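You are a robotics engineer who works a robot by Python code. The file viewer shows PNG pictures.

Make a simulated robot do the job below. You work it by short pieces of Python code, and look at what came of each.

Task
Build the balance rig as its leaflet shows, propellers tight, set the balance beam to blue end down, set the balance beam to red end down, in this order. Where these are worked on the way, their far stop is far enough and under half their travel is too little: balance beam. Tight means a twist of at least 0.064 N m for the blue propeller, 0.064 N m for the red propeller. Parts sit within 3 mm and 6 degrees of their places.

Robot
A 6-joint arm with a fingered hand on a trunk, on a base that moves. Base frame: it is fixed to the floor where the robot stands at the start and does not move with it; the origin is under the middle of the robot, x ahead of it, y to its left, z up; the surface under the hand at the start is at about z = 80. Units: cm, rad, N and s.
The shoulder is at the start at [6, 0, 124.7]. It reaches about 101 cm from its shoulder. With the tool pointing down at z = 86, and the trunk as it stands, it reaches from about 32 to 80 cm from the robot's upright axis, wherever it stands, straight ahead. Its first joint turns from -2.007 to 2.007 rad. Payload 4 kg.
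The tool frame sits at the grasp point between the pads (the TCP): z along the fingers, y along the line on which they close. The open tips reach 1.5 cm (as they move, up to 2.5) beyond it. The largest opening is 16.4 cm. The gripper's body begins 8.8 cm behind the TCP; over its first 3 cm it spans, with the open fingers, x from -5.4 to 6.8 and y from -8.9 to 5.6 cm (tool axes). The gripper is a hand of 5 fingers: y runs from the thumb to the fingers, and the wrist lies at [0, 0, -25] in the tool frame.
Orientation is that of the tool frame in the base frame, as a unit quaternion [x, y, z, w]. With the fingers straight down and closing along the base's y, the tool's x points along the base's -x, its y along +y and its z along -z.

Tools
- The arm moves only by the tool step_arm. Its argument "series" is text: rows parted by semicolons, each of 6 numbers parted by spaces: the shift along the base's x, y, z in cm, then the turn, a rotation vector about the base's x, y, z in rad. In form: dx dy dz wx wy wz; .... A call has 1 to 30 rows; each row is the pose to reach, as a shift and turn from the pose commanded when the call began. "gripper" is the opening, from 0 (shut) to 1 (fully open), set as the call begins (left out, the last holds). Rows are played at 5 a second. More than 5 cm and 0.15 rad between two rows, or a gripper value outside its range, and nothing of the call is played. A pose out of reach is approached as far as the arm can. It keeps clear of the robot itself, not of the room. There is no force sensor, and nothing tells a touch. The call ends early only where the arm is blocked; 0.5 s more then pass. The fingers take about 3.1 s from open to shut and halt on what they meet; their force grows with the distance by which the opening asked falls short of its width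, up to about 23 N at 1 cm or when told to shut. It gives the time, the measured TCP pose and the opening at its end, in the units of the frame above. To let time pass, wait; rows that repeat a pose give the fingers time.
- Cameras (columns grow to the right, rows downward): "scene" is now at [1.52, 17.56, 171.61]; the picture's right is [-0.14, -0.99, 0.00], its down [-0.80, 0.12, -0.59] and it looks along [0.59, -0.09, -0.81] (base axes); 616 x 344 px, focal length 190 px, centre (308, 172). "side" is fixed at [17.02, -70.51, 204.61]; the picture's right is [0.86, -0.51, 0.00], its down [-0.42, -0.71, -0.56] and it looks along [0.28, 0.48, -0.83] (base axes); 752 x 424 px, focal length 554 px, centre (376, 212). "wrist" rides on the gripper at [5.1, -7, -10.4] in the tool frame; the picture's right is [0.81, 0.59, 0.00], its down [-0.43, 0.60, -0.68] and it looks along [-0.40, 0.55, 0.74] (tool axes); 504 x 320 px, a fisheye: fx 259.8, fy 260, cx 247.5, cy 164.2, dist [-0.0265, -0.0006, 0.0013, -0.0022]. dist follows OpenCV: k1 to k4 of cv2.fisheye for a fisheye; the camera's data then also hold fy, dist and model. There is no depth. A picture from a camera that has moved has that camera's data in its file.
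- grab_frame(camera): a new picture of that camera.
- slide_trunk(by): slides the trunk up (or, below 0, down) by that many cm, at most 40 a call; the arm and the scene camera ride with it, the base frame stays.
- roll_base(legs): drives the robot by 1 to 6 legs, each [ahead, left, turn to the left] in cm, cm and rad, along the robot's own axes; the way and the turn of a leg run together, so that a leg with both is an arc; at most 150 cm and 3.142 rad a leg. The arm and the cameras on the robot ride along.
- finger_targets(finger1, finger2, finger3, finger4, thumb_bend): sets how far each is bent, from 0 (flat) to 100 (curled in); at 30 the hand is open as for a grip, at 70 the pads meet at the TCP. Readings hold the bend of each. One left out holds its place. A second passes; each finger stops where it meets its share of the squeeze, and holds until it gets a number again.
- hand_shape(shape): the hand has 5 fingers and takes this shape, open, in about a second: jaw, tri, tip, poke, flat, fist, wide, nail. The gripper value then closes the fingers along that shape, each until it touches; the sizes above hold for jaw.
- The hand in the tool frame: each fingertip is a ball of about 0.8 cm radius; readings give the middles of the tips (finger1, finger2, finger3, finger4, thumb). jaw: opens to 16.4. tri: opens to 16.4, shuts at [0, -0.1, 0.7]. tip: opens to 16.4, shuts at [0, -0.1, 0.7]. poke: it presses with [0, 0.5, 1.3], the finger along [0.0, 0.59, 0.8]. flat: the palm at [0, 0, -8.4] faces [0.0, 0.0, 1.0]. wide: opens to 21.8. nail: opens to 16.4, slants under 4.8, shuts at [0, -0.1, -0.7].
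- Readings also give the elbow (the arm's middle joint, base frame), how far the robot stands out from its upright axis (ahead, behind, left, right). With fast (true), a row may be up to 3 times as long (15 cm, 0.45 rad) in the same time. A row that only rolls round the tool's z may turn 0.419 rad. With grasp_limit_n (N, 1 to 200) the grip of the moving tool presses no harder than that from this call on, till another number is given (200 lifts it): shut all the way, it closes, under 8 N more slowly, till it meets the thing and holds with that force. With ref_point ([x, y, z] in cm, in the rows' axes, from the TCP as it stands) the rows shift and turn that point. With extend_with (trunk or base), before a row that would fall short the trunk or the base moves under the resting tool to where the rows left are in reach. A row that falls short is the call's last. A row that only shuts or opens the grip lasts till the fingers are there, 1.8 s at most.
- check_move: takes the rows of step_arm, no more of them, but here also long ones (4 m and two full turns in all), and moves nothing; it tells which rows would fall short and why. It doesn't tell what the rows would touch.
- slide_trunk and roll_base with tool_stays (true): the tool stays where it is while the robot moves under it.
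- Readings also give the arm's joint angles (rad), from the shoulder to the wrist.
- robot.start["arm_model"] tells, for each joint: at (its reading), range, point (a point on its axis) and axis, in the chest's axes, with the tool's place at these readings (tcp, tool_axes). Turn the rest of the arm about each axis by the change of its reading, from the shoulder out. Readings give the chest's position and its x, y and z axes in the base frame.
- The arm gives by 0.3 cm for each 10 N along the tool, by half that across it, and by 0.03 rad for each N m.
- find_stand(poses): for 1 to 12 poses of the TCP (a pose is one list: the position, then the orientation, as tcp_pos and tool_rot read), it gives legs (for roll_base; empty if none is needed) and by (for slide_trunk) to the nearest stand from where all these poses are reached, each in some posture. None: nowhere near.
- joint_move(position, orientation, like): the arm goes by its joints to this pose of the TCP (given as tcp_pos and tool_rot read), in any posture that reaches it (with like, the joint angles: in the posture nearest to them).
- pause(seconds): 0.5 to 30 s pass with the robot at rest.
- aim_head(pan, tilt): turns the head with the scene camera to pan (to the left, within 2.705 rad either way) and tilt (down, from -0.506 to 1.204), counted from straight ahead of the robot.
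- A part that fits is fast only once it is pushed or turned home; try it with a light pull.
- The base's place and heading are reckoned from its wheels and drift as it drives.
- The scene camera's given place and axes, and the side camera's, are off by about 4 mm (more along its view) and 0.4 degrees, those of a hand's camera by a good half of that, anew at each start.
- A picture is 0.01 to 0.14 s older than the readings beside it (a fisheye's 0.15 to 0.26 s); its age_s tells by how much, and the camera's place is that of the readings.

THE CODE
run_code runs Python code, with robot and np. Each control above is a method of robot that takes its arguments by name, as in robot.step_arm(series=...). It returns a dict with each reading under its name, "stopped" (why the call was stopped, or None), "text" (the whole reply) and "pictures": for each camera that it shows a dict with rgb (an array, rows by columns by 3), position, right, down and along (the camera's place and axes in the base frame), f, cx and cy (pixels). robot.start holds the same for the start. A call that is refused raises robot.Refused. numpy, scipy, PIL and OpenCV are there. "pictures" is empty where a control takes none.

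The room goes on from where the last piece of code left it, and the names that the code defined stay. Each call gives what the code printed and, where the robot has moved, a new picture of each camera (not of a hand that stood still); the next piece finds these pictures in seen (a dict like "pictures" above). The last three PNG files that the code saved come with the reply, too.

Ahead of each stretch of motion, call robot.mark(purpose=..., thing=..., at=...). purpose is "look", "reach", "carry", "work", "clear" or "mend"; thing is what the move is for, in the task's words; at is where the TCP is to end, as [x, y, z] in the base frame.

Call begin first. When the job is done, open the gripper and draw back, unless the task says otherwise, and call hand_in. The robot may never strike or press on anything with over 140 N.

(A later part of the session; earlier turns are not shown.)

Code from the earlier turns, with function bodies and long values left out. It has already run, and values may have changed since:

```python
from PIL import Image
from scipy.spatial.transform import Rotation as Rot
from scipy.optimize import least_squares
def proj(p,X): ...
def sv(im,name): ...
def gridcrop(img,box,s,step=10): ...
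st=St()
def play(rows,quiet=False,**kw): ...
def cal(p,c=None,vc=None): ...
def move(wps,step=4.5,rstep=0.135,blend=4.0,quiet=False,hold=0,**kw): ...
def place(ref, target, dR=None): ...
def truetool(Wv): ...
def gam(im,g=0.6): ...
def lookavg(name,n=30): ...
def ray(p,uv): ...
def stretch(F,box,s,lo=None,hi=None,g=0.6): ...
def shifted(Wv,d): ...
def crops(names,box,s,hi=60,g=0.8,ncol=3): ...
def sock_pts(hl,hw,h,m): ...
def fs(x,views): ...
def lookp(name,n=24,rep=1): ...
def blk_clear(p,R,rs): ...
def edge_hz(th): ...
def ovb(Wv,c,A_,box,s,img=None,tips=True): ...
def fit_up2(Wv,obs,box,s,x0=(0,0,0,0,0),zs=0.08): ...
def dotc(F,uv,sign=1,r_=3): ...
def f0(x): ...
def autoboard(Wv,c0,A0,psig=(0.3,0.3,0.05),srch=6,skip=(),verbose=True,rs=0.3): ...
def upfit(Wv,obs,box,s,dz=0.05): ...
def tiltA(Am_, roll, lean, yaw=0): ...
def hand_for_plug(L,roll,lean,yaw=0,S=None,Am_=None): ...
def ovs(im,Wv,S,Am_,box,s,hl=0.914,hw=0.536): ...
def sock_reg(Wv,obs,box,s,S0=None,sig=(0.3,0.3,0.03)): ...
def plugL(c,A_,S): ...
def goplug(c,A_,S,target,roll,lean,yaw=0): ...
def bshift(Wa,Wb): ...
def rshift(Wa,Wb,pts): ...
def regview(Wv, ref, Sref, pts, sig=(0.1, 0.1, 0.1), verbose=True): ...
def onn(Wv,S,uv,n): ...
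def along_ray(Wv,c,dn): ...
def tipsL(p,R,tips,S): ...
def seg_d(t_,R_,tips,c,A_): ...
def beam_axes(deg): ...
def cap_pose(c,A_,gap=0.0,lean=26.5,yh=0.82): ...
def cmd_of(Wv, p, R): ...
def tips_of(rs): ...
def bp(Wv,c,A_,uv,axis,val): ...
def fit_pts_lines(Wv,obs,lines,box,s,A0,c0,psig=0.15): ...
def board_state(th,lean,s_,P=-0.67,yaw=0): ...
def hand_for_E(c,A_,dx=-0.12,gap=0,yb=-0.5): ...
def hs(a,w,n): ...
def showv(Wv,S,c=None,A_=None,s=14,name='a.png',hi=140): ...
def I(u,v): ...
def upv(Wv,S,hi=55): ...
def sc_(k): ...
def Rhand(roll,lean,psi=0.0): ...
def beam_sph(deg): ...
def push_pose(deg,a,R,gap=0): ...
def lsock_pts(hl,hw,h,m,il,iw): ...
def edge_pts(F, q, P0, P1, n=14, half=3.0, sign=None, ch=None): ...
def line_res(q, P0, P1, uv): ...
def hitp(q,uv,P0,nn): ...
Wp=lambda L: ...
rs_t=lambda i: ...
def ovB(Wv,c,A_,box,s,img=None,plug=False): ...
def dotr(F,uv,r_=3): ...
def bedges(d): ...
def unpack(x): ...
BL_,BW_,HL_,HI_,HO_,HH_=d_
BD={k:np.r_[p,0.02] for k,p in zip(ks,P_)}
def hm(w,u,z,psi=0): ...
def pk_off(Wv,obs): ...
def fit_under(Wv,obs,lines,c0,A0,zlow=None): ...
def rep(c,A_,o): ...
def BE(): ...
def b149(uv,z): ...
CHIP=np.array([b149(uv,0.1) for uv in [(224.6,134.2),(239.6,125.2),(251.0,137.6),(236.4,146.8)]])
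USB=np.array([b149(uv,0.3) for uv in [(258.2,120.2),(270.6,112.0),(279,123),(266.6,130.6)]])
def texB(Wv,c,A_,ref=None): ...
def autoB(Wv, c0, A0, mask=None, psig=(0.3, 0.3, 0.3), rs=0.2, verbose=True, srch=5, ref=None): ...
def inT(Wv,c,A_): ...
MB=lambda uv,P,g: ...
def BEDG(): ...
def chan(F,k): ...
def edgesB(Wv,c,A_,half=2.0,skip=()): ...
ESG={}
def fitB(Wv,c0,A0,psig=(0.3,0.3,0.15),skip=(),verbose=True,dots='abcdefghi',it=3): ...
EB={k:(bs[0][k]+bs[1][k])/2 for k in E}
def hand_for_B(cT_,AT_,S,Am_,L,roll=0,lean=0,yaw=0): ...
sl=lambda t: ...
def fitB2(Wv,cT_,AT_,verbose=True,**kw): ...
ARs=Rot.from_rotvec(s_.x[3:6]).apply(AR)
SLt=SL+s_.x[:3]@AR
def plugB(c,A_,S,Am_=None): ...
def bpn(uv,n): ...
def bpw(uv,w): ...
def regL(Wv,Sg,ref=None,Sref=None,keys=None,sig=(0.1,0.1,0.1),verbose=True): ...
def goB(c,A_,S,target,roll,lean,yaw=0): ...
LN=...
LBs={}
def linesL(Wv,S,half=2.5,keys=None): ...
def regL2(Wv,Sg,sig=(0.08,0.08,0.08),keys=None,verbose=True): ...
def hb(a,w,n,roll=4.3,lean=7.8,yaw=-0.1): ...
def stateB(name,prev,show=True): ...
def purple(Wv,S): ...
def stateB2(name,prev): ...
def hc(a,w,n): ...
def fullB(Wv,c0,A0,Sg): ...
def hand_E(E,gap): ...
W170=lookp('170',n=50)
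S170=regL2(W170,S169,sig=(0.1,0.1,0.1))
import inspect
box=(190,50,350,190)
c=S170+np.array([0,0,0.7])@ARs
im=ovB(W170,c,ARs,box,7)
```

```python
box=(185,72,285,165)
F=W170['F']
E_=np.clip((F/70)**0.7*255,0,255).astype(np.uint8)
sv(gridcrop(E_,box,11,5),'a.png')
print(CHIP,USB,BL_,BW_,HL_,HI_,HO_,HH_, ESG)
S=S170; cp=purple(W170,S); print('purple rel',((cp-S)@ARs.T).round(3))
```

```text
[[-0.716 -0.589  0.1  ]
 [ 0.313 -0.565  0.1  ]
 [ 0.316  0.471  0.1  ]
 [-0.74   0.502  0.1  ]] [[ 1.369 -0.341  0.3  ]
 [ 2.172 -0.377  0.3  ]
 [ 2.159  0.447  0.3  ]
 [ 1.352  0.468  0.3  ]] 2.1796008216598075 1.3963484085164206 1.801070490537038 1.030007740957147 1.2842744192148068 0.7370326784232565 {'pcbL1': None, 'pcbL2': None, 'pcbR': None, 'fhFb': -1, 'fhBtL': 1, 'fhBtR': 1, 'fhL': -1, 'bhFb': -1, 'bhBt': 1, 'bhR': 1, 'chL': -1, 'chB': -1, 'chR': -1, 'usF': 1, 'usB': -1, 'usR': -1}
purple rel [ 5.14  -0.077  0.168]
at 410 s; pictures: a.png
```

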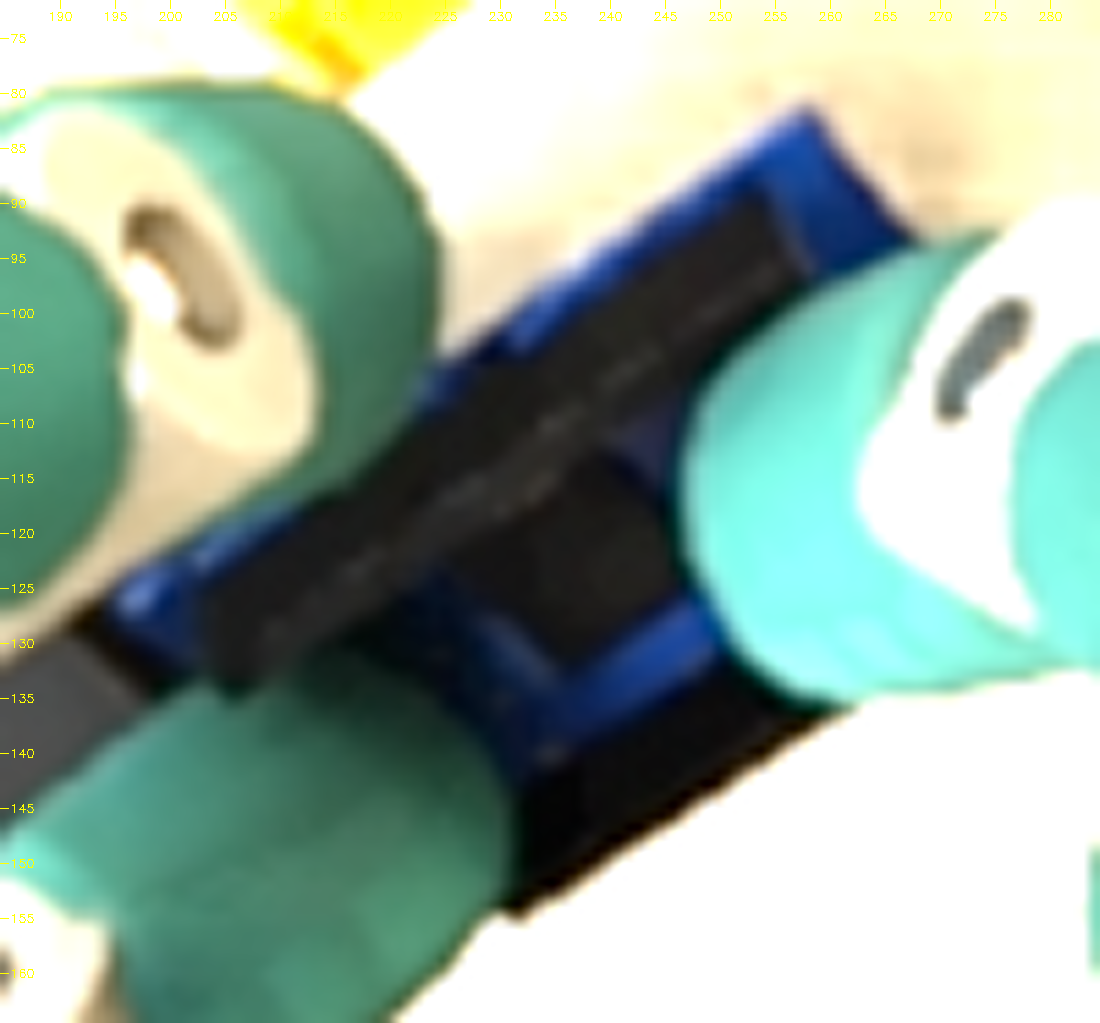

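```python
def BE2():
    L,W_,hl,hi,ho,hh=BL_,BW_,HL_,HI_,HO_,HH_; ch=CHIP
    return {'pcbL1':([L,-1.25,0],[L,-.7,0],None),'pcbF':([0.5,-W_,-.16],[1.9,-W_,-.16],None),
     'fhFb':([0.7,-ho,0],[1.65,-ho,0],-1),'fhFbR':([-1.65,-ho,0],[-1.2,-ho,0],-1),'fhBtL':([0.35,-hi,hh],[0.6,-hi,hh],1),'fhBtRR':([-1.7,-hi,hh],[-1.35,-hi,hh],1),'fhL':([hl-.03,-ho,.1],[hl-.03,-hi,hh-.1],-1),
     'fhR':([-hl,-ho,.1],[-hl,-ho,hh-.1],None),
     'bhFb':([-1.0,hi,0],[-0.1,hi,0],-1),'bhBt':([-1.55,ho,hh],[0.0,ho,hh],1),
     'chB':(ch[2]*.55+ch[3]*.45,ch[2]*.15+ch[3]*.85,-1),'chR':(ch[3]*.9+ch[0]*.1,ch[3]*.5+ch[0]*.5,-1)}
def fitV(Wv,c0,A0,E,EBx,psig=(0.3,0.3,0.3),rs=(0.3,0.3,0.3),pts=(),verbose=True,halves=(3,1.8,1.2)):
    q=cal(Wv); c,A_=c0,A0; Y=chan(Wv['F'],0)
    for half in halves:
        ed={}
        for k,(a_,b_,sg) in E.items():
            P0,P1=c+np.array(a_)@A_,c+np.array(b_)@A_; n=max(3,int(np.linalg.norm(P1-P0)/0.2)); ed[k]=edge_pts(Wv['F'],q,P0,P1,n=n,half=half,ch=Y,sign=sg)
        rays={k:(np.array([ray(q,e[0]) for e in v]),np.clip(np.array([e[1] for e in v])/8,0.05,1)) for k,v in ed.items()}
        def f(x):
            A_=Rot.from_rotvec(x[3:]@A0).apply(A0); c=c0+x[:3]@A0; out=[]
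            for k,(d,w_) in rays.items():
                nn=np.cross(c+np.array(E[k][0])@A_-q['position'],c+np.array(E[k][1])@A_-q['position']); nn/=np.linalg.norm(nn)
                out.append((260*d@nn-EBx.get(k,0))*w_/0.35/np.sqrt(max(len(d)/4,1)))
            for P,uv,sg in pts: out.append((proj(q,c+np.array(P)@A_)[0]-uv)/sg)
            return np.r_[np.concatenate(out),x[:3]/np.array(psig),x[3:]/np.array(rs)]
        s_=least_squares(f,np.zeros(6),loss='soft_l1'); c=c0+s_.x[:3]@A0; A_=Rot.from_rotvec(s_.x[3:]@A0).apply(A0)
    sd=np.sqrt(np.diag(np.linalg.inv(s_.jac.T@s_.jac)))
    res={k:round(float(np.median([line_res(q,c+np.array(E[k][0])@A_,c+np.array(E[k][1])@A_,e[0]) for e in v])-EBx.get(k,0)),2) for k,v in ed.items()}
    if verbose: print('shift',s_.x[:3].round(3),'turn',np.degrees(s_.x[3:]).round(2),'sd',sd[:3].round(2),np.degrees(sd[3:]).round(1),'\n  res',res,[ (proj(q,c+np.array(P)@A_)[0]-uv).round(1).tolist() for P,uv,sg in pts])
    return c,A_
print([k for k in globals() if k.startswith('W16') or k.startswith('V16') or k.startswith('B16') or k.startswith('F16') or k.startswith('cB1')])
pts=[([BL_,-BW_,-.16],(258,81.3),0.7),([HL_,-HO_,0],(254,87.7),1),([-HL_,HO_,HH_],(231,155.3),0.8),([-HL_,-HI_,HH_],(205.5,135),0.8),([-BL_,-BW_,-.08],(194,126.5),1.2),(CHIP[3],(236,132.5),1)]
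q=cal(W170); c=S170+np.array([0,0,0.7])@ARs
def f(x):
    A_=Rot.from_rotvec(x[3:]).apply(ARs); return np.r_[np.concatenate([(proj(q,c+x[:3]@ARs+np.array(P)@A_)[0]-uv)/sg for P,uv,sg in pts]),x[:3]/0.3]
s_=least_squares(f,np.zeros(6)); c1=c+s_.x[:3]@ARs; A1=Rot.from_rotvec(s_.x[3:]).apply(ARs); plugB(c1,A1,S170); print(s_.fun.round(1))
EB2=dict(EB); EB2['fhFbR']=EB['fhFb']; EB2['fhBtRR']=EB['fhBtR']
E2=BE2(); E2b={k:v for k,v in E2.items() if k not in('fhR','pcbF')}
c2,A2=fitV(W170,c1,A1,E2b,EB2,pts=pts); plugB(c2,A2,S170); inT(W170,c2,A2)
sv(ovB(W170,c2,A2,box,11,img=gridcrop(E_,box,11,5)),'a.png')
```

```text
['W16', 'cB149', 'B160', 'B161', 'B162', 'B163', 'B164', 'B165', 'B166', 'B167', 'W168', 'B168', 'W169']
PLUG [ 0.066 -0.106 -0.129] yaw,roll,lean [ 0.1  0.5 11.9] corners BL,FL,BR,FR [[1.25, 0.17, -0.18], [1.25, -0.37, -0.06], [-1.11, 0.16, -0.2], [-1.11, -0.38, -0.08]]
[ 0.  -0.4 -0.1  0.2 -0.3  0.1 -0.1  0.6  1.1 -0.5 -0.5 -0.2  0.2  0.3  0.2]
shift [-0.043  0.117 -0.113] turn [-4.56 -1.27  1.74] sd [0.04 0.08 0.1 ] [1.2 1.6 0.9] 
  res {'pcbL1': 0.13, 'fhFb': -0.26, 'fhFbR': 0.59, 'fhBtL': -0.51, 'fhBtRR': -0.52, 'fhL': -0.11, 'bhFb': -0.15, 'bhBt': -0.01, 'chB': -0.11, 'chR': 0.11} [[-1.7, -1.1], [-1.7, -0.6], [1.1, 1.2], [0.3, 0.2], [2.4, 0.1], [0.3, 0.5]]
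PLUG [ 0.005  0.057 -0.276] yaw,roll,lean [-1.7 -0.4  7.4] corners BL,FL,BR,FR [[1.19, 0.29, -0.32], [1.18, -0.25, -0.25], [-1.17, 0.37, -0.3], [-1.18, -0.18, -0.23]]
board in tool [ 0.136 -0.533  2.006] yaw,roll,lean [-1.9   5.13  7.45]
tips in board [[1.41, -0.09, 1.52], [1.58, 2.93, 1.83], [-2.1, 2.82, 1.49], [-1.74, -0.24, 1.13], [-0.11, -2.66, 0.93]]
at 410 s; pictures: a.png
```

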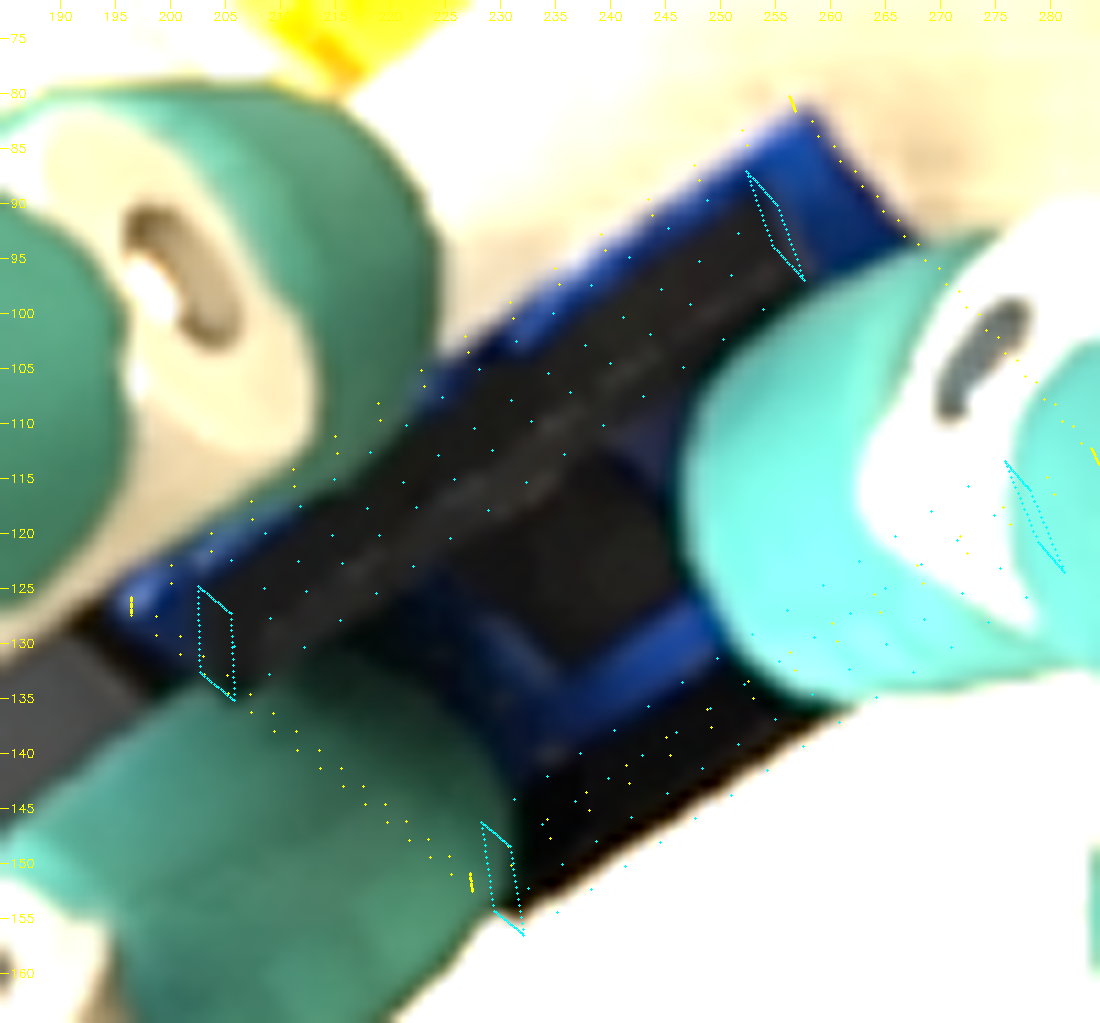

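```python
robot.mark(purpose='work',thing='blue board',at=hc(0.3,-0.28,-0.6)[0].round(1).tolist())
r=play([hc(0.3,-0.14,-0.6),hc(0.3,-0.28,-0.6)])
W171=lookp('171'); print((W171['err']@ARs.T).round(2))
S171=regL2(W171,S170); cp=purple(W171,S171); print('purple rel',((cp-S171)@ARs.T).round(3))
def enh(Wv): return np.clip((Wv['F']/70)**0.7*255,0,255).astype(np.uint8)
c3,A3=c2+S171-S170,A2
c3,A3=fitV(W171,c3,A3,E2b,EB2,halves=(4,2.5,1.5,1.2)); plugB(c3,A3,S171); inT(W171,c3,A3)
c2n,A2n=fitV(W170,c2,A2,E2b,EB2); plugB(c2n,A2n,S170)
sv(ovB(W171,c3,A3,box,11,img=gridcrop(enh(W171),box,11,5)),'a.png')
```

```text
t 410.3 tcp [55.72, 29.23, 96.78] rot [0.615, 0.759, 0.135, -0.168] open 1.58 stopped None
  err [-0.215 -0.065  0.281] rot err(mrad) [-1.505 -4.617  2.467] joints [-0.353, 0.73, 0.0, 1.726, 0.668, 0.74, -0.379]
  bend [66.0, 59.0, 59.0, 66.0, 59.0] tips [[1.68, -0.48, 0.62], [1.94, 2.55, 0.72], [-1.75, 2.52, 0.71], [-1.6, -0.51, 0.76], [0.06, -3.05, 0.73]]
camtool err [-0.139 -0.258  0.33 ] [ 0.392 -3.5    3.242]
t 410.8 err [-0.23 -0.07  0.29] in beam [-0.12 -0.23  0.27] bend [66.0, 59.0, 59.0, 66.0, 59.0] open 1.58
[ 0.09 -0.23  0.28]
regL2 [-0.06  -0.067 -0.039] {'deckF': 0.24, 'deckL': -0.02, 'purR': 0.04, 'purF': -0.18, 'deckF2': -0.06}
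purple rel [ 5.137 -0.071  0.17 ]
shift [ 0.047 -0.166  0.095] turn [-6.17 -0.29  0.24] sd [0.04 0.08 0.12] [1.6 1.9 0.9] 
  res {'pcbL1': 0.01, 'fhFb': -0.05, 'fhFbR': -0.1, 'fhBtL': -0.63, 'fhBtRR': -1.19, 'fhL': -0.45, 'bhFb': -0.13, 'bhBt': 0.02, 'chB': -0.12, 'chR': 0.06} []
PLUG [ 0.047  0.001 -0.169] yaw,roll,lean [-2.  -0.7  1.2] corners BL,FL,BR,FR [[1.24, 0.24, -0.19], [1.22, -0.31, -0.18], [-1.12, 0.32, -0.16], [-1.14, -0.23, -0.15]]
board in tool [ 0.128 -0.475  1.929] yaw,roll,lean [-2.18  5.35  1.39]
tips in board [[1.42, 0.02, 1.45], [1.57, 3.06, 1.44], [-2.1, 2.9, 1.1], [-1.83, -0.13, 1.0], [-0.08, -2.6, 1.13]]
shift [-0.017  0.061 -0.091] turn [-0.31 -1.07  0.49] sd [0.05 0.08 0.12] [1.3 1.8 0.9] 
  res {'pcbL1': -0.01, 'fhFb': -0.06, 'fhFbR': 0.08, 'fhBtL': -0.49, 'fhBtRR': -0.31, 'fhL': -0.5, 'bhFb': -0.25, 'bhBt': 0.06, 'chB': -0.12, 'chR': -0.2} []
PLUG [-0.028  0.112 -0.374] yaw,roll,lean [-2.1 -1.4  7.1] corners BL,FL,BR,FR [[1.16, 0.34, -0.44], [1.14, -0.21, -0.37], [-1.2, 0.43, -0.38], [-1.22, -0.11, -0.31]]
at 411 s; pictures: scene, wrist, side, a.png
```

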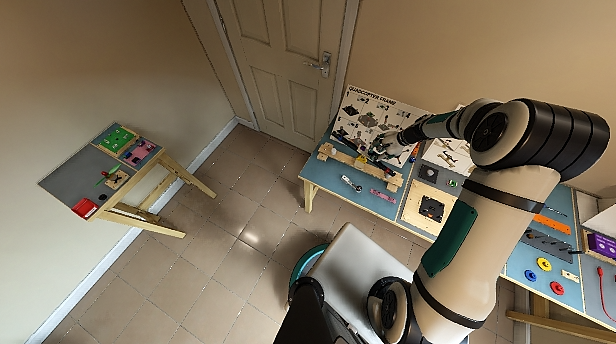

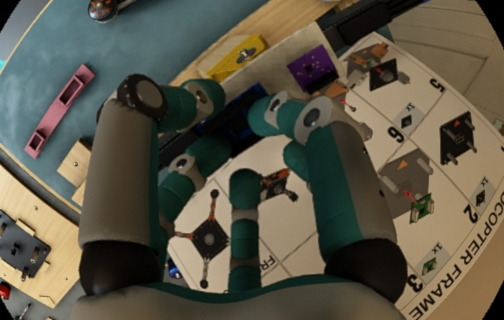

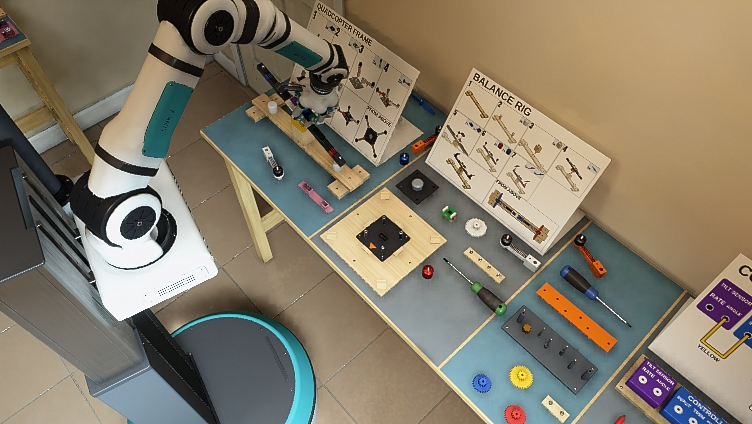

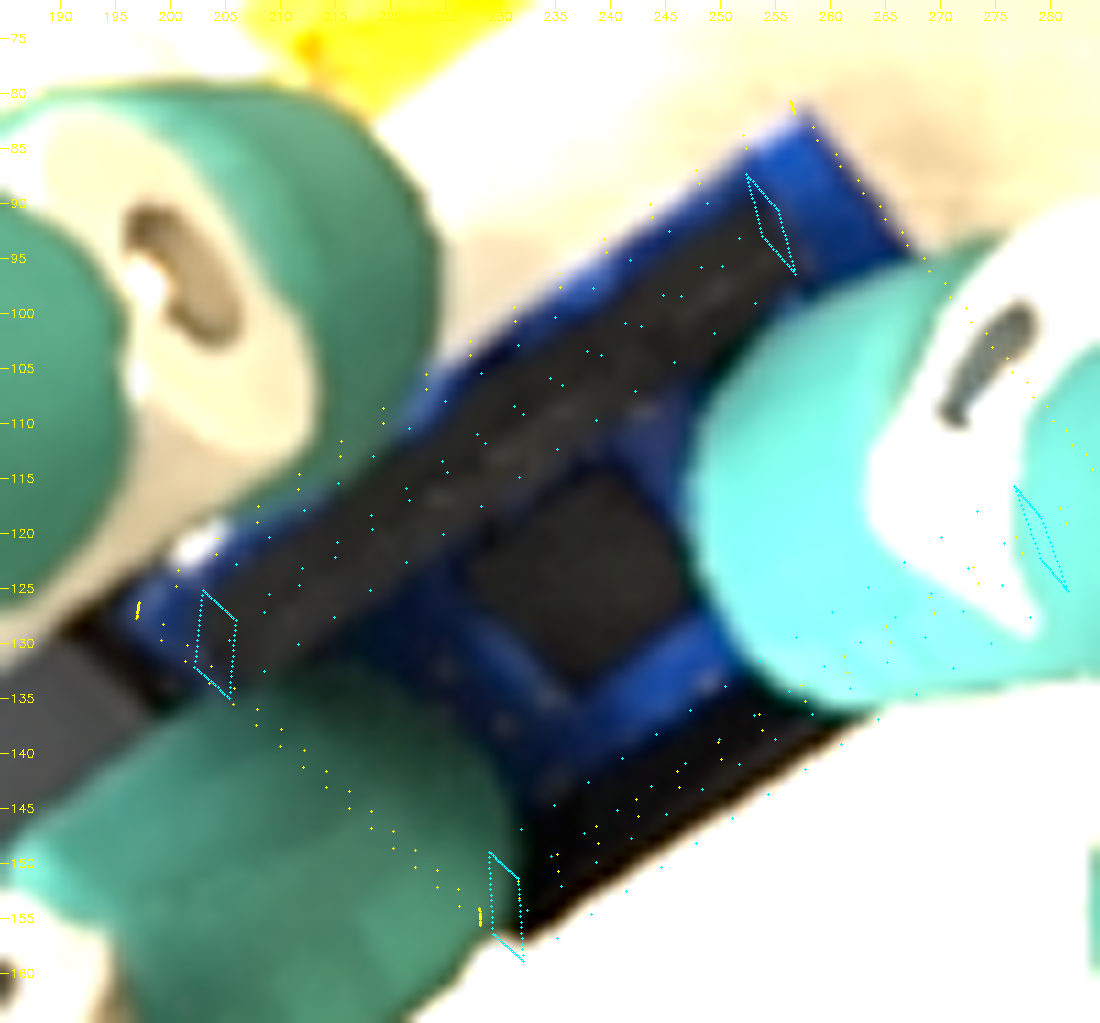

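```python
robot.mark(purpose='work',thing='blue board',at=hc(0.3,-0.30,-1.2)[0].round(1).tolist())
r=play([hc(0.3,-0.30,-0.8),hc(0.3,-0.30,-1.0),hc(0.3,-0.30,-1.2)])
W172=lookp('172'); print((W172['err']@ARs.T).round(2))
S172=regL2(W172,S171); cp=purple(W172,S172); print('purple rel',((cp-S172)@ARs.T).round(3))
t_,R_=truetool(W171); cT,AT=R_.inv().apply(c3-t_),R_.inv().apply(A3); t_,R_=truetool(W172); c4,A4=t_+R_.apply(cT),R_.apply(AT)
c4,A4=fitV(W172,c4,A4,E2b,EB2,halves=(3,2,1.5,1.2)); plugB(c4,A4,S172); inT(W172,c4,A4)
sv(ovB(W172,c4,A4,box,11,img=gridcrop(enh(W172),box,11,5)),'a.png')
```

```text
t 411.8 tcp [55.68, 29.37, 96.29] rot [0.614, 0.76, 0.135, -0.169] open 1.59 stopped None
  err [-0.19  -0.125  0.354] rot err(mrad) [-0.203 -3.71   5.479] joints [-0.356, 0.74, 0.0, 1.724, 0.677, 0.735, -0.386]
  bend [67.0, 59.0, 59.0, 66.0, 59.0] tips [[1.5, -0.43, 0.41], [1.94, 2.55, 0.72], [-1.75, 2.52, 0.71], [-1.66, -0.47, 0.55], [0.06, -3.05, 0.73]]
camtool err [-0.22  -0.081  0.352] [ 4.27  -5.756  4.953]
t 412.3 err [-0.09 -0.1   0.29] in beam [-0.18 -0.11  0.24] bend [67.0, 59.0, 59.0, 66.0, 59.0] open 1.49
[ 0.02 -0.11  0.3 ]
regL2 [-0.102 -0.008 -0.007] {'deckF': 0.83, 'deckL': -0.08, 'purR': 0.12, 'purF': -0.26, 'deckF2': -0.06}
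purple rel [ 5.137 -0.074  0.2  ]
shift [-0.142 -0.035  0.282] turn [-2.84  4.24 -0.31] sd [0.05 0.07 0.12] [1.9 2.  0.8] 
  res {'pcbL1': 0.04, 'fhFb': -0.04, 'fhFbR': -0.02, 'fhBtL': -2.35, 'fhBtRR': -1.2, 'fhL': -0.52, 'bhFb': -0.51, 'bhBt': 0.15, 'chB': -0.06, 'chR': 0.18} []
PLUG [ 0.086  0.013 -0.475] yaw,roll,lean [-1.7  3.7 -1.8] corners BL,FL,BR,FR [[1.27, 0.25, -0.39], [1.25, -0.3, -0.41], [-1.08, 0.33, -0.54], [-1.1, -0.22, -0.56]]
board in tool [ 0.012 -0.499  1.634] yaw,roll,lean [-1.89  1.12 -1.47]
tips in board [[1.56, 0.03, 1.22], [1.81, 3.13, 0.87], [-1.88, 2.98, 0.81], [-1.68, -0.15, 1.09], [0.11, -2.52, 0.97]]
at 412 s; pictures: scene, wrist, side, a.png
```

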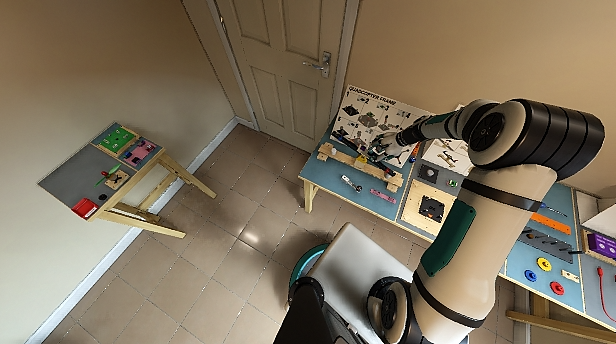

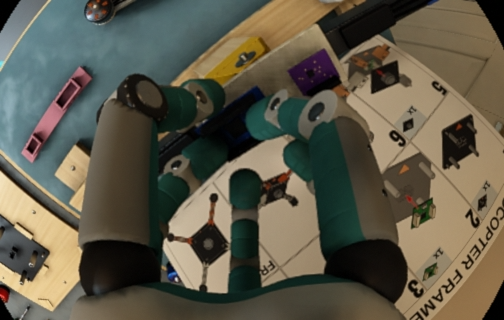

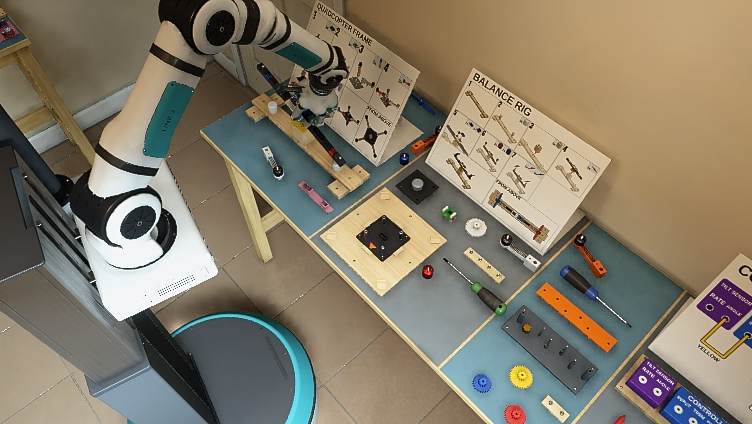

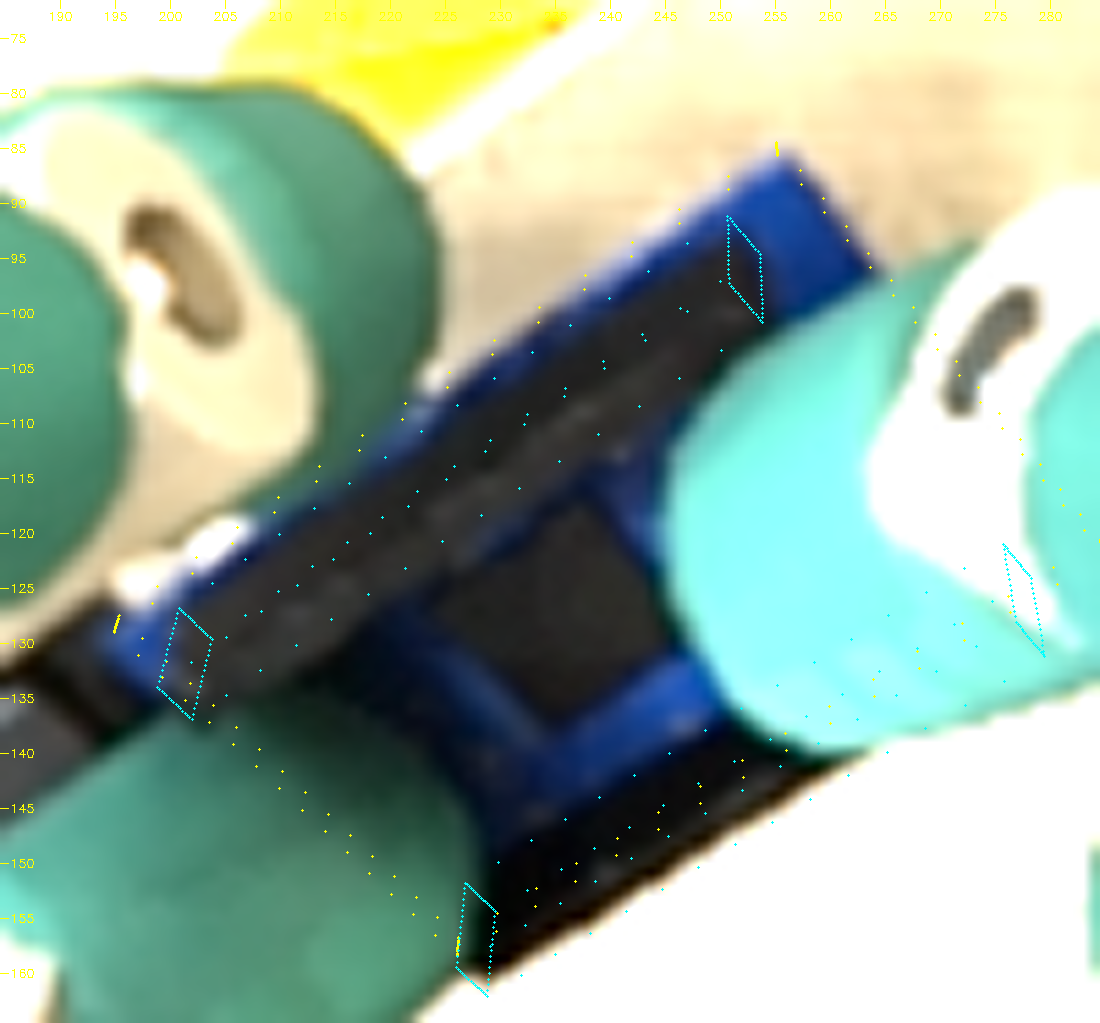

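```python
robot.mark(purpose='work',thing='blue board',at=hc(0.3,-0.30,-1.75)[0].round(1).tolist())
r=play([hc(0.32,-0.30,-1.4),hc(0.34,-0.30,-1.6),hc(0.35,-0.30,-1.75)])
W173=lookp('173'); print((W173['err']@ARs.T).round(2))
S173=regL2(W173,S172,keys=['deckL','purR','purF','deckF2']); cp=purple(W173,S173); print('purple rel',((cp-S173)@ARs.T).round(3))
c5=S173+np.array([0,0,0.25])@ARs
c5,A5=fitV(W173,c5,ARs,E2b,EB2,halves=(3,2,1.5,1.2),rs=(.05,.05,.05)); plugB(c5,A5,S173); inT(W173,c5,A5)
box=(180,75,280,170)
sv(ovB(W173,c5,A5,box,11,img=gridcrop(enh(W173),box,11,5)),'a.png')
```

```text
t 413.3 tcp [55.45, 29.35, 96.09] rot [0.615, 0.759, 0.133, -0.168] open 1.65 stopped None
  err [-0.369 -0.377  0.652] rot err(mrad) [-4.535 -2.155  3.147] joints [-0.358, 0.745, 0.0, 1.723, 0.672, 0.73, -0.38]
  bend [68.0, 59.0, 59.0, 67.0, 59.0] tips [[1.3, -0.25, 0.46], [1.94, 2.55, 0.72], [-1.75, 2.52, 0.71], [-1.5, -0.4, 0.5], [0.06, -3.05, 0.73]]
camtool err [-0.092 -0.439  0.535] [-1.373 -4.393  3.378]
t 413.8 err [-0.04 -0.43  0.49] in beam [-0.56 -0.13  0.31] bend [68.0, 59.0, 59.0, 68.0, 59.0] open 1.42
[-0.21 -0.13  0.6 ]
regL2 [ 0.245  0.063 -0.214] {'deckL': 0.18, 'purR': -0.25, 'purF': -0.24, 'deckF2': 0.36}
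purple rel [ 5.145 -0.066  0.15 ]
shift [ 0.064 -0.057  0.023] turn [0.22 1.68 1.92] sd [0.04 0.05 0.1 ] [1.4 1.9 0.8] 
  res {'pcbL1': 0.14, 'fhFb': -0.02, 'fhFbR': -0.1, 'fhBtL': -0.72, 'fhBtRR': 0.28, 'fhL': -0.37, 'bhFb': 0.07, 'bhBt': 0.01, 'chB': -0.29, 'chR': 0.51} []
PLUG [ 0.091 -0.061 -0.637] yaw,roll,lean [-1.9  1.7  0.2] corners BL,FL,BR,FR [[1.28, 0.17, -0.6], [1.26, -0.37, -0.6], [-1.08, 0.25, -0.67], [-1.1, -0.3, -0.67]]
board in tool [ 0.266 -0.477  1.477] yaw,roll,lean [-2.09  2.84  0.41]
tips in board [[1.05, 0.06, 1.06], [1.52, 3.08, 0.86], [-2.16, 2.92, 0.68], [-1.62, -0.1, 0.85], [-0.15, -2.58, 0.72]]
at 414 s; pictures: scene, wrist, side, a.png
```

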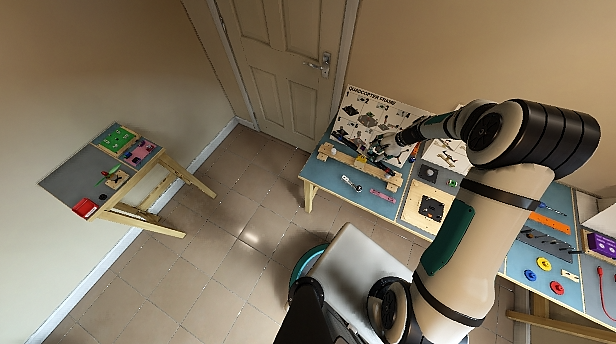

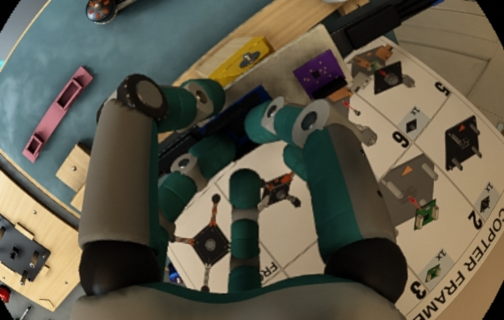

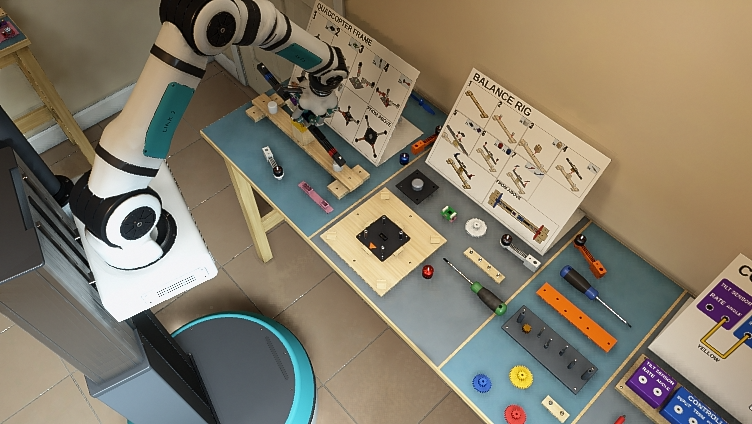

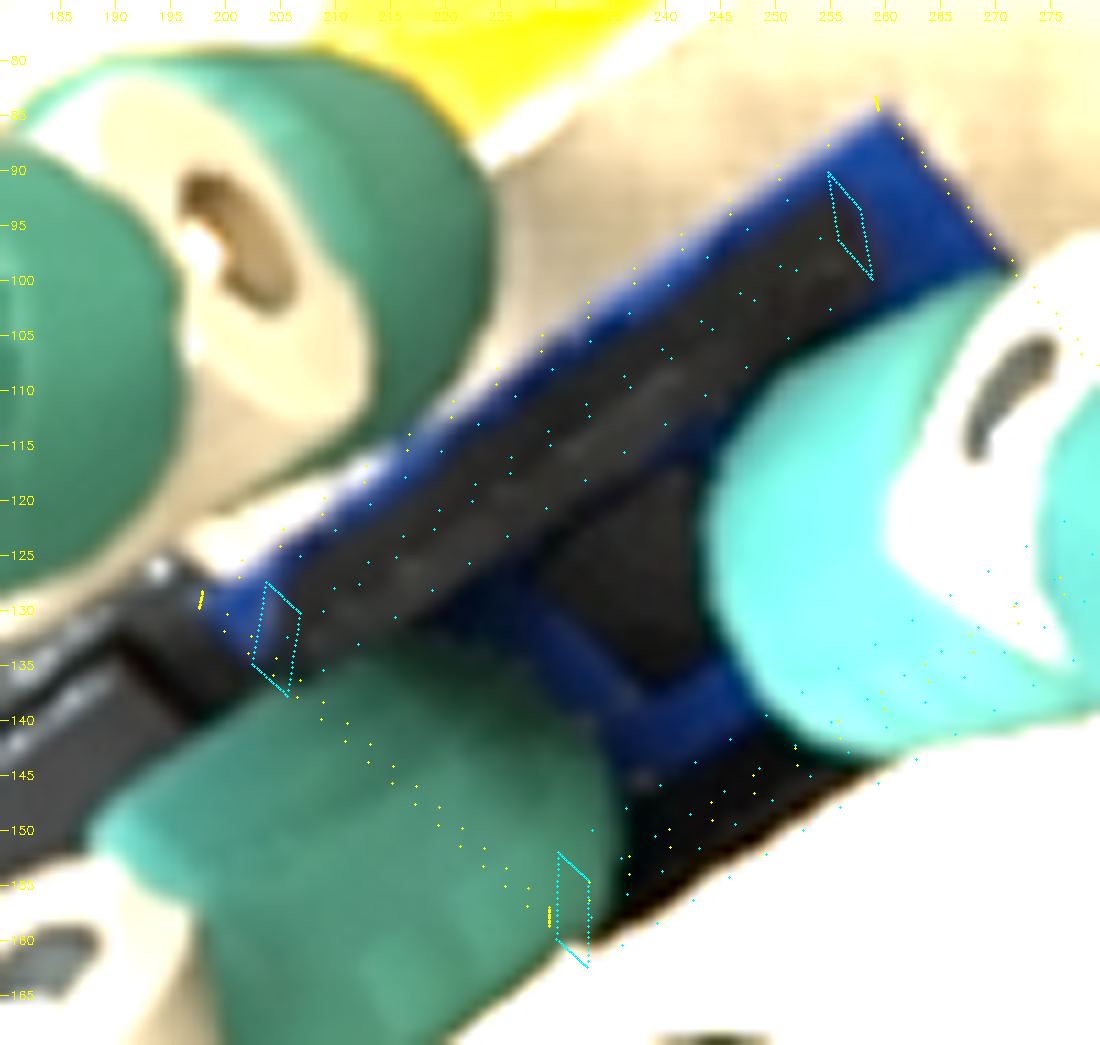

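```python
robot.mark(purpose='work',thing='blue board',at=hc(0.45,-0.30,-2.05)[0].round(1).tolist())
r=play([hc(0.40,-0.30,-1.9),hc(0.45,-0.30,-2.05)])
W174=lookp('174'); print((W174['err']@ARs.T).round(2))
S174=regL2(W174,S173,keys=['deckL','purR','purF','deckF2']); S174=regL2(W174,S174,keys=['deckL','purR','purF','deckF2']); cp=purple(W174,S174); print('purple rel',((cp-S174)@ARs.T).round(3))
c6=S174+np.array([0,0,0.25])@ARs
c6,A6=fitV(W174,c6,ARs,E2b,EB2,halves=(3,2,1.5,1.2),rs=(.05,.05,.05)); plugB(c6,A6,S174); inT(W174,c6,A6)
sv(ovB(W174,c6,A6,box,11,img=gridcrop(enh(W174),box,11,5)),'a.png')
```

```text
t 414.7 tcp [55.61, 29.63, 95.92] rot [0.614, 0.759, 0.135, -0.17] open 1.5 stopped None
  err [-0.167 -0.291  0.729] rot err(mrad) [ 1.297 -1.858  4.519] joints [-0.36, 0.75, 0.0, 1.717, 0.677, 0.73, -0.382]
  bend [68.0, 59.0, 59.0, 68.0, 59.0] tips [[1.41, -0.39, 0.44], [1.94, 2.55, 0.72], [-1.75, 2.52, 0.71], [-1.46, -0.34, 0.41], [0.06, -3.05, 0.73]]
camtool err [-0.28  -0.566  0.711] [ 3.115 -2.164  6.98 ]
t 415.2 err [-0.2  -0.33  0.69] in beam [-0.51 -0.26  0.54] bend [68.0, 59.0, 59.0, 68.0, 59.0] open 1.59
[-0.02 -0.26  0.74]
regL2 [-0.021  0.082 -0.227] {'deckL': 0.22, 'purR': -0.17, 'purF': -0.2, 'deckF2': 0.29}
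regL2 [ 0.006  0.026 -0.064] {'deckL': 0.09, 'purR': -0.09, 'purF': -0.13, 'deckF2': 0.16}
purple rel [ 5.142 -0.058  0.157]
shift [ 0.053 -0.057  0.042] turn [0.08 0.98 1.97] sd [0.04 0.05 0.1 ] [1.3 1.7 0.8] 
  res {'pcbL1': 0.16, 'fhFb': -0.05, 'fhFbR': -0.16, 'fhBtL': -1.1, 'fhBtRR': 0.7, 'fhL': 0.02, 'bhFb': 0.13, 'bhBt': 0.03, 'chB': -0.16, 'chR': 0.97} []
PLUG [ 0.068 -0.058 -0.618] yaw,roll,lean [-2.   1.   0.1] corners BL,FL,BR,FR [[1.26, 0.18, -0.6], [1.24, -0.37, -0.6], [-1.1, 0.26, -0.64], [-1.12, -0.29, -0.64]]
board in tool [ 0.136 -0.364  1.441] yaw,roll,lean [-1.97  3.83  0.15]
tips in board [[1.2, 0.02, 1.08], [1.65, 2.97, 0.84], [-2.03, 2.82, 0.6], [-1.62, -0.03, 0.96], [-0.03, -2.69, 0.7]]
at 415 s; pictures: scene, wrist, side, a.png
```

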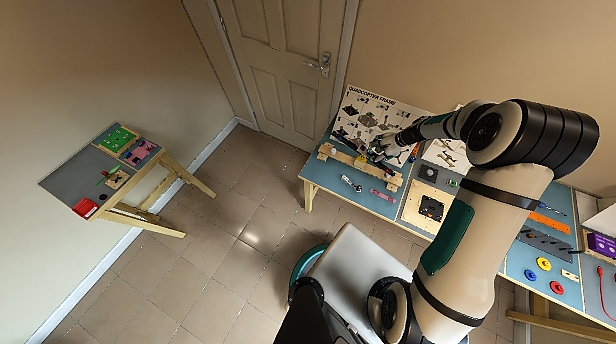

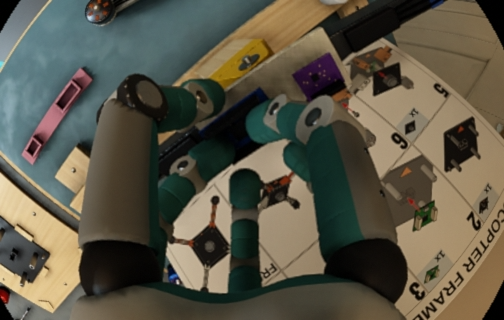

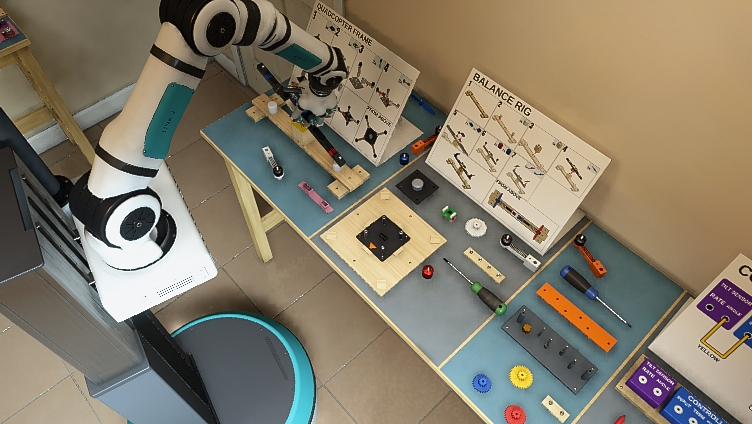

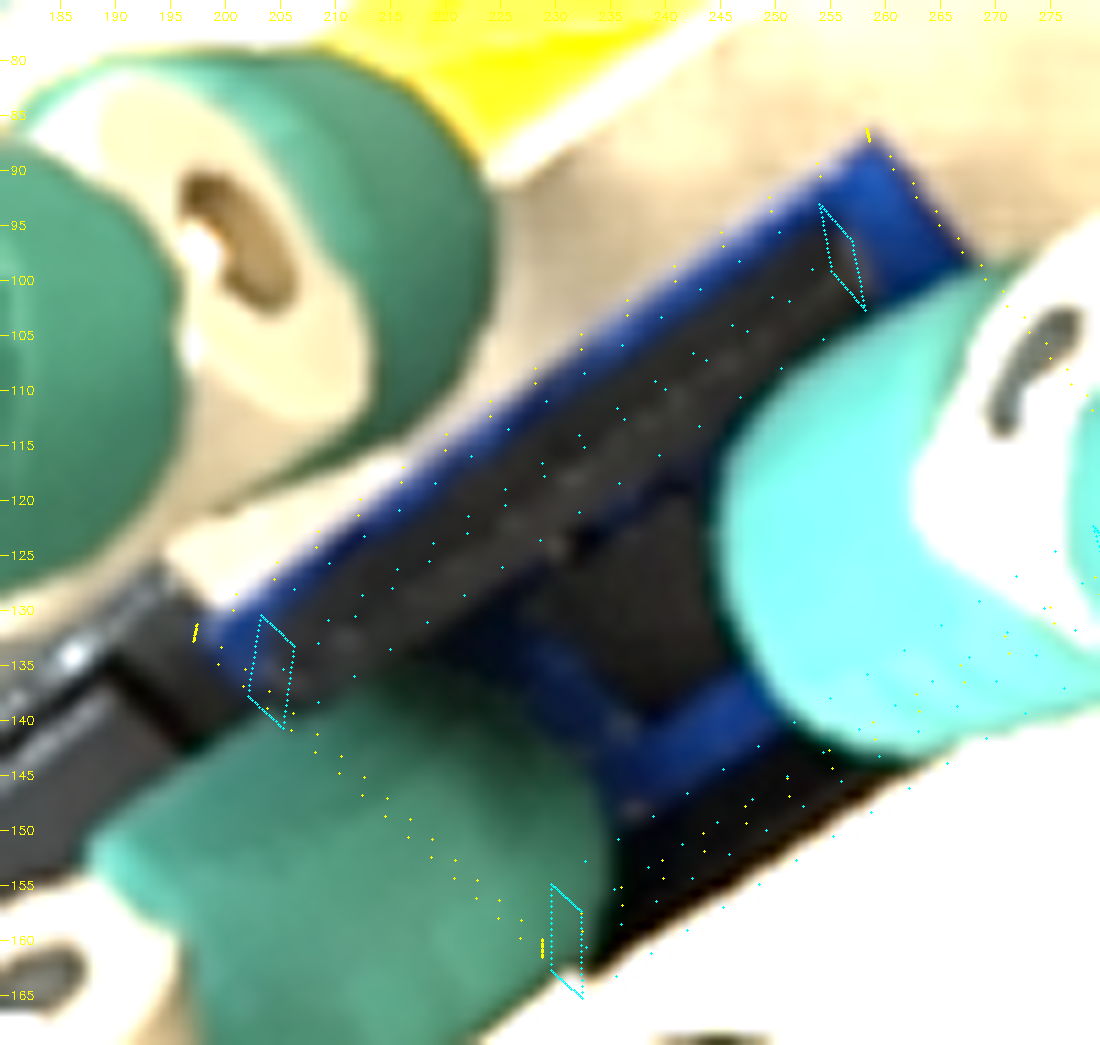

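```python
robot.mark(purpose='clear',thing='blue board',at=hc(0.4,-0.3,2.5)[0].round(1).tolist())
r=play([hc(0.4,-0.30,-1.0),hc(0.35,-0.30,0.5),hc(0.35,-0.30,2.0)])
r=move([hc(0.3,-0.5,3.2)],gripper=0.45)
W175=lookp('175'); print((W175['err']@ARs.T).round(2))
S175=regL2(W175,S171,sig=(0.15,0.15,0.15)); S175=regL2(W175,S175); cp=purple(W175,S175); print('purple rel',((cp-S175)@ARs.T).round(3))
box=(180,40,330,160)
sv(ovB(W175,S175+np.array([0,0,0.2])@ARs,ARs,box,7),'a.png')
```

```text
t 416.2 tcp [55.7, 28.53, 99.1] rot [0.614, 0.759, 0.136, -0.17] open 1.59 stopped None
  err [-0.402  0.076  0.146] rot err(mrad) [ 2.812 -3.089  4.179] joints [-0.339, 0.681, 0.0, 1.742, 0.646, 0.775, -0.36]
  bend [65.0, 59.0, 59.0, 65.0, 59.0] tips [[1.84, -0.62, 0.75], [1.94, 2.55, 0.72], [-1.75, 2.52, 0.71], [-1.83, -0.54, 0.74], [0.06, -3.05, 0.73]]
t 416.9 tcp [55.64, 28.03, 100.05] rot [0.614, 0.759, 0.135, -0.17] open 6.18 stopped None
  err [-0.366  0.072 -0.012] rot err(mrad) [ 1.297 -1.858  4.519] joints [-0.33, 0.654, 0.0, 1.752, 0.634, 0.792, -0.353]
  bend [55.0, 55.0, 55.0, 55.0, 55.0] tips [[3.79, -1.19, 0.72], [2.28, 3.23, 0.74], [-2.36, 3.27, 0.71], [-3.74, -1.2, 0.66], [-0.06, -4.02, 0.66]]
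camtool err [-0.379  0.06   0.064] [ 3.24  -1.11   4.444]
t 417.6 err [-0.33  0.08 -0.02] in beam [ 0.15 -0.3   0.03] bend [52.0, 52.0, 52.0, 52.0, 53.0] open 7.18
[ 0.13 -0.3  -0.07]
regL2 [-0.058  0.244  0.007] {'deckF': 0.08, 'deckL': -0.03, 'purR': 0.04, 'purF': -0.14, 'deckF2': 0.08}
regL2 [ 0.001  0.006 -0.016] {'deckF': 0.09, 'deckL': -0.0, 'purR': 0.0, 'purF': -0.21, 'deckF2': 0.09}
purple rel [ 5.135 -0.059  0.184]
at 418 s; pictures: scene, wrist, side, a.png
```

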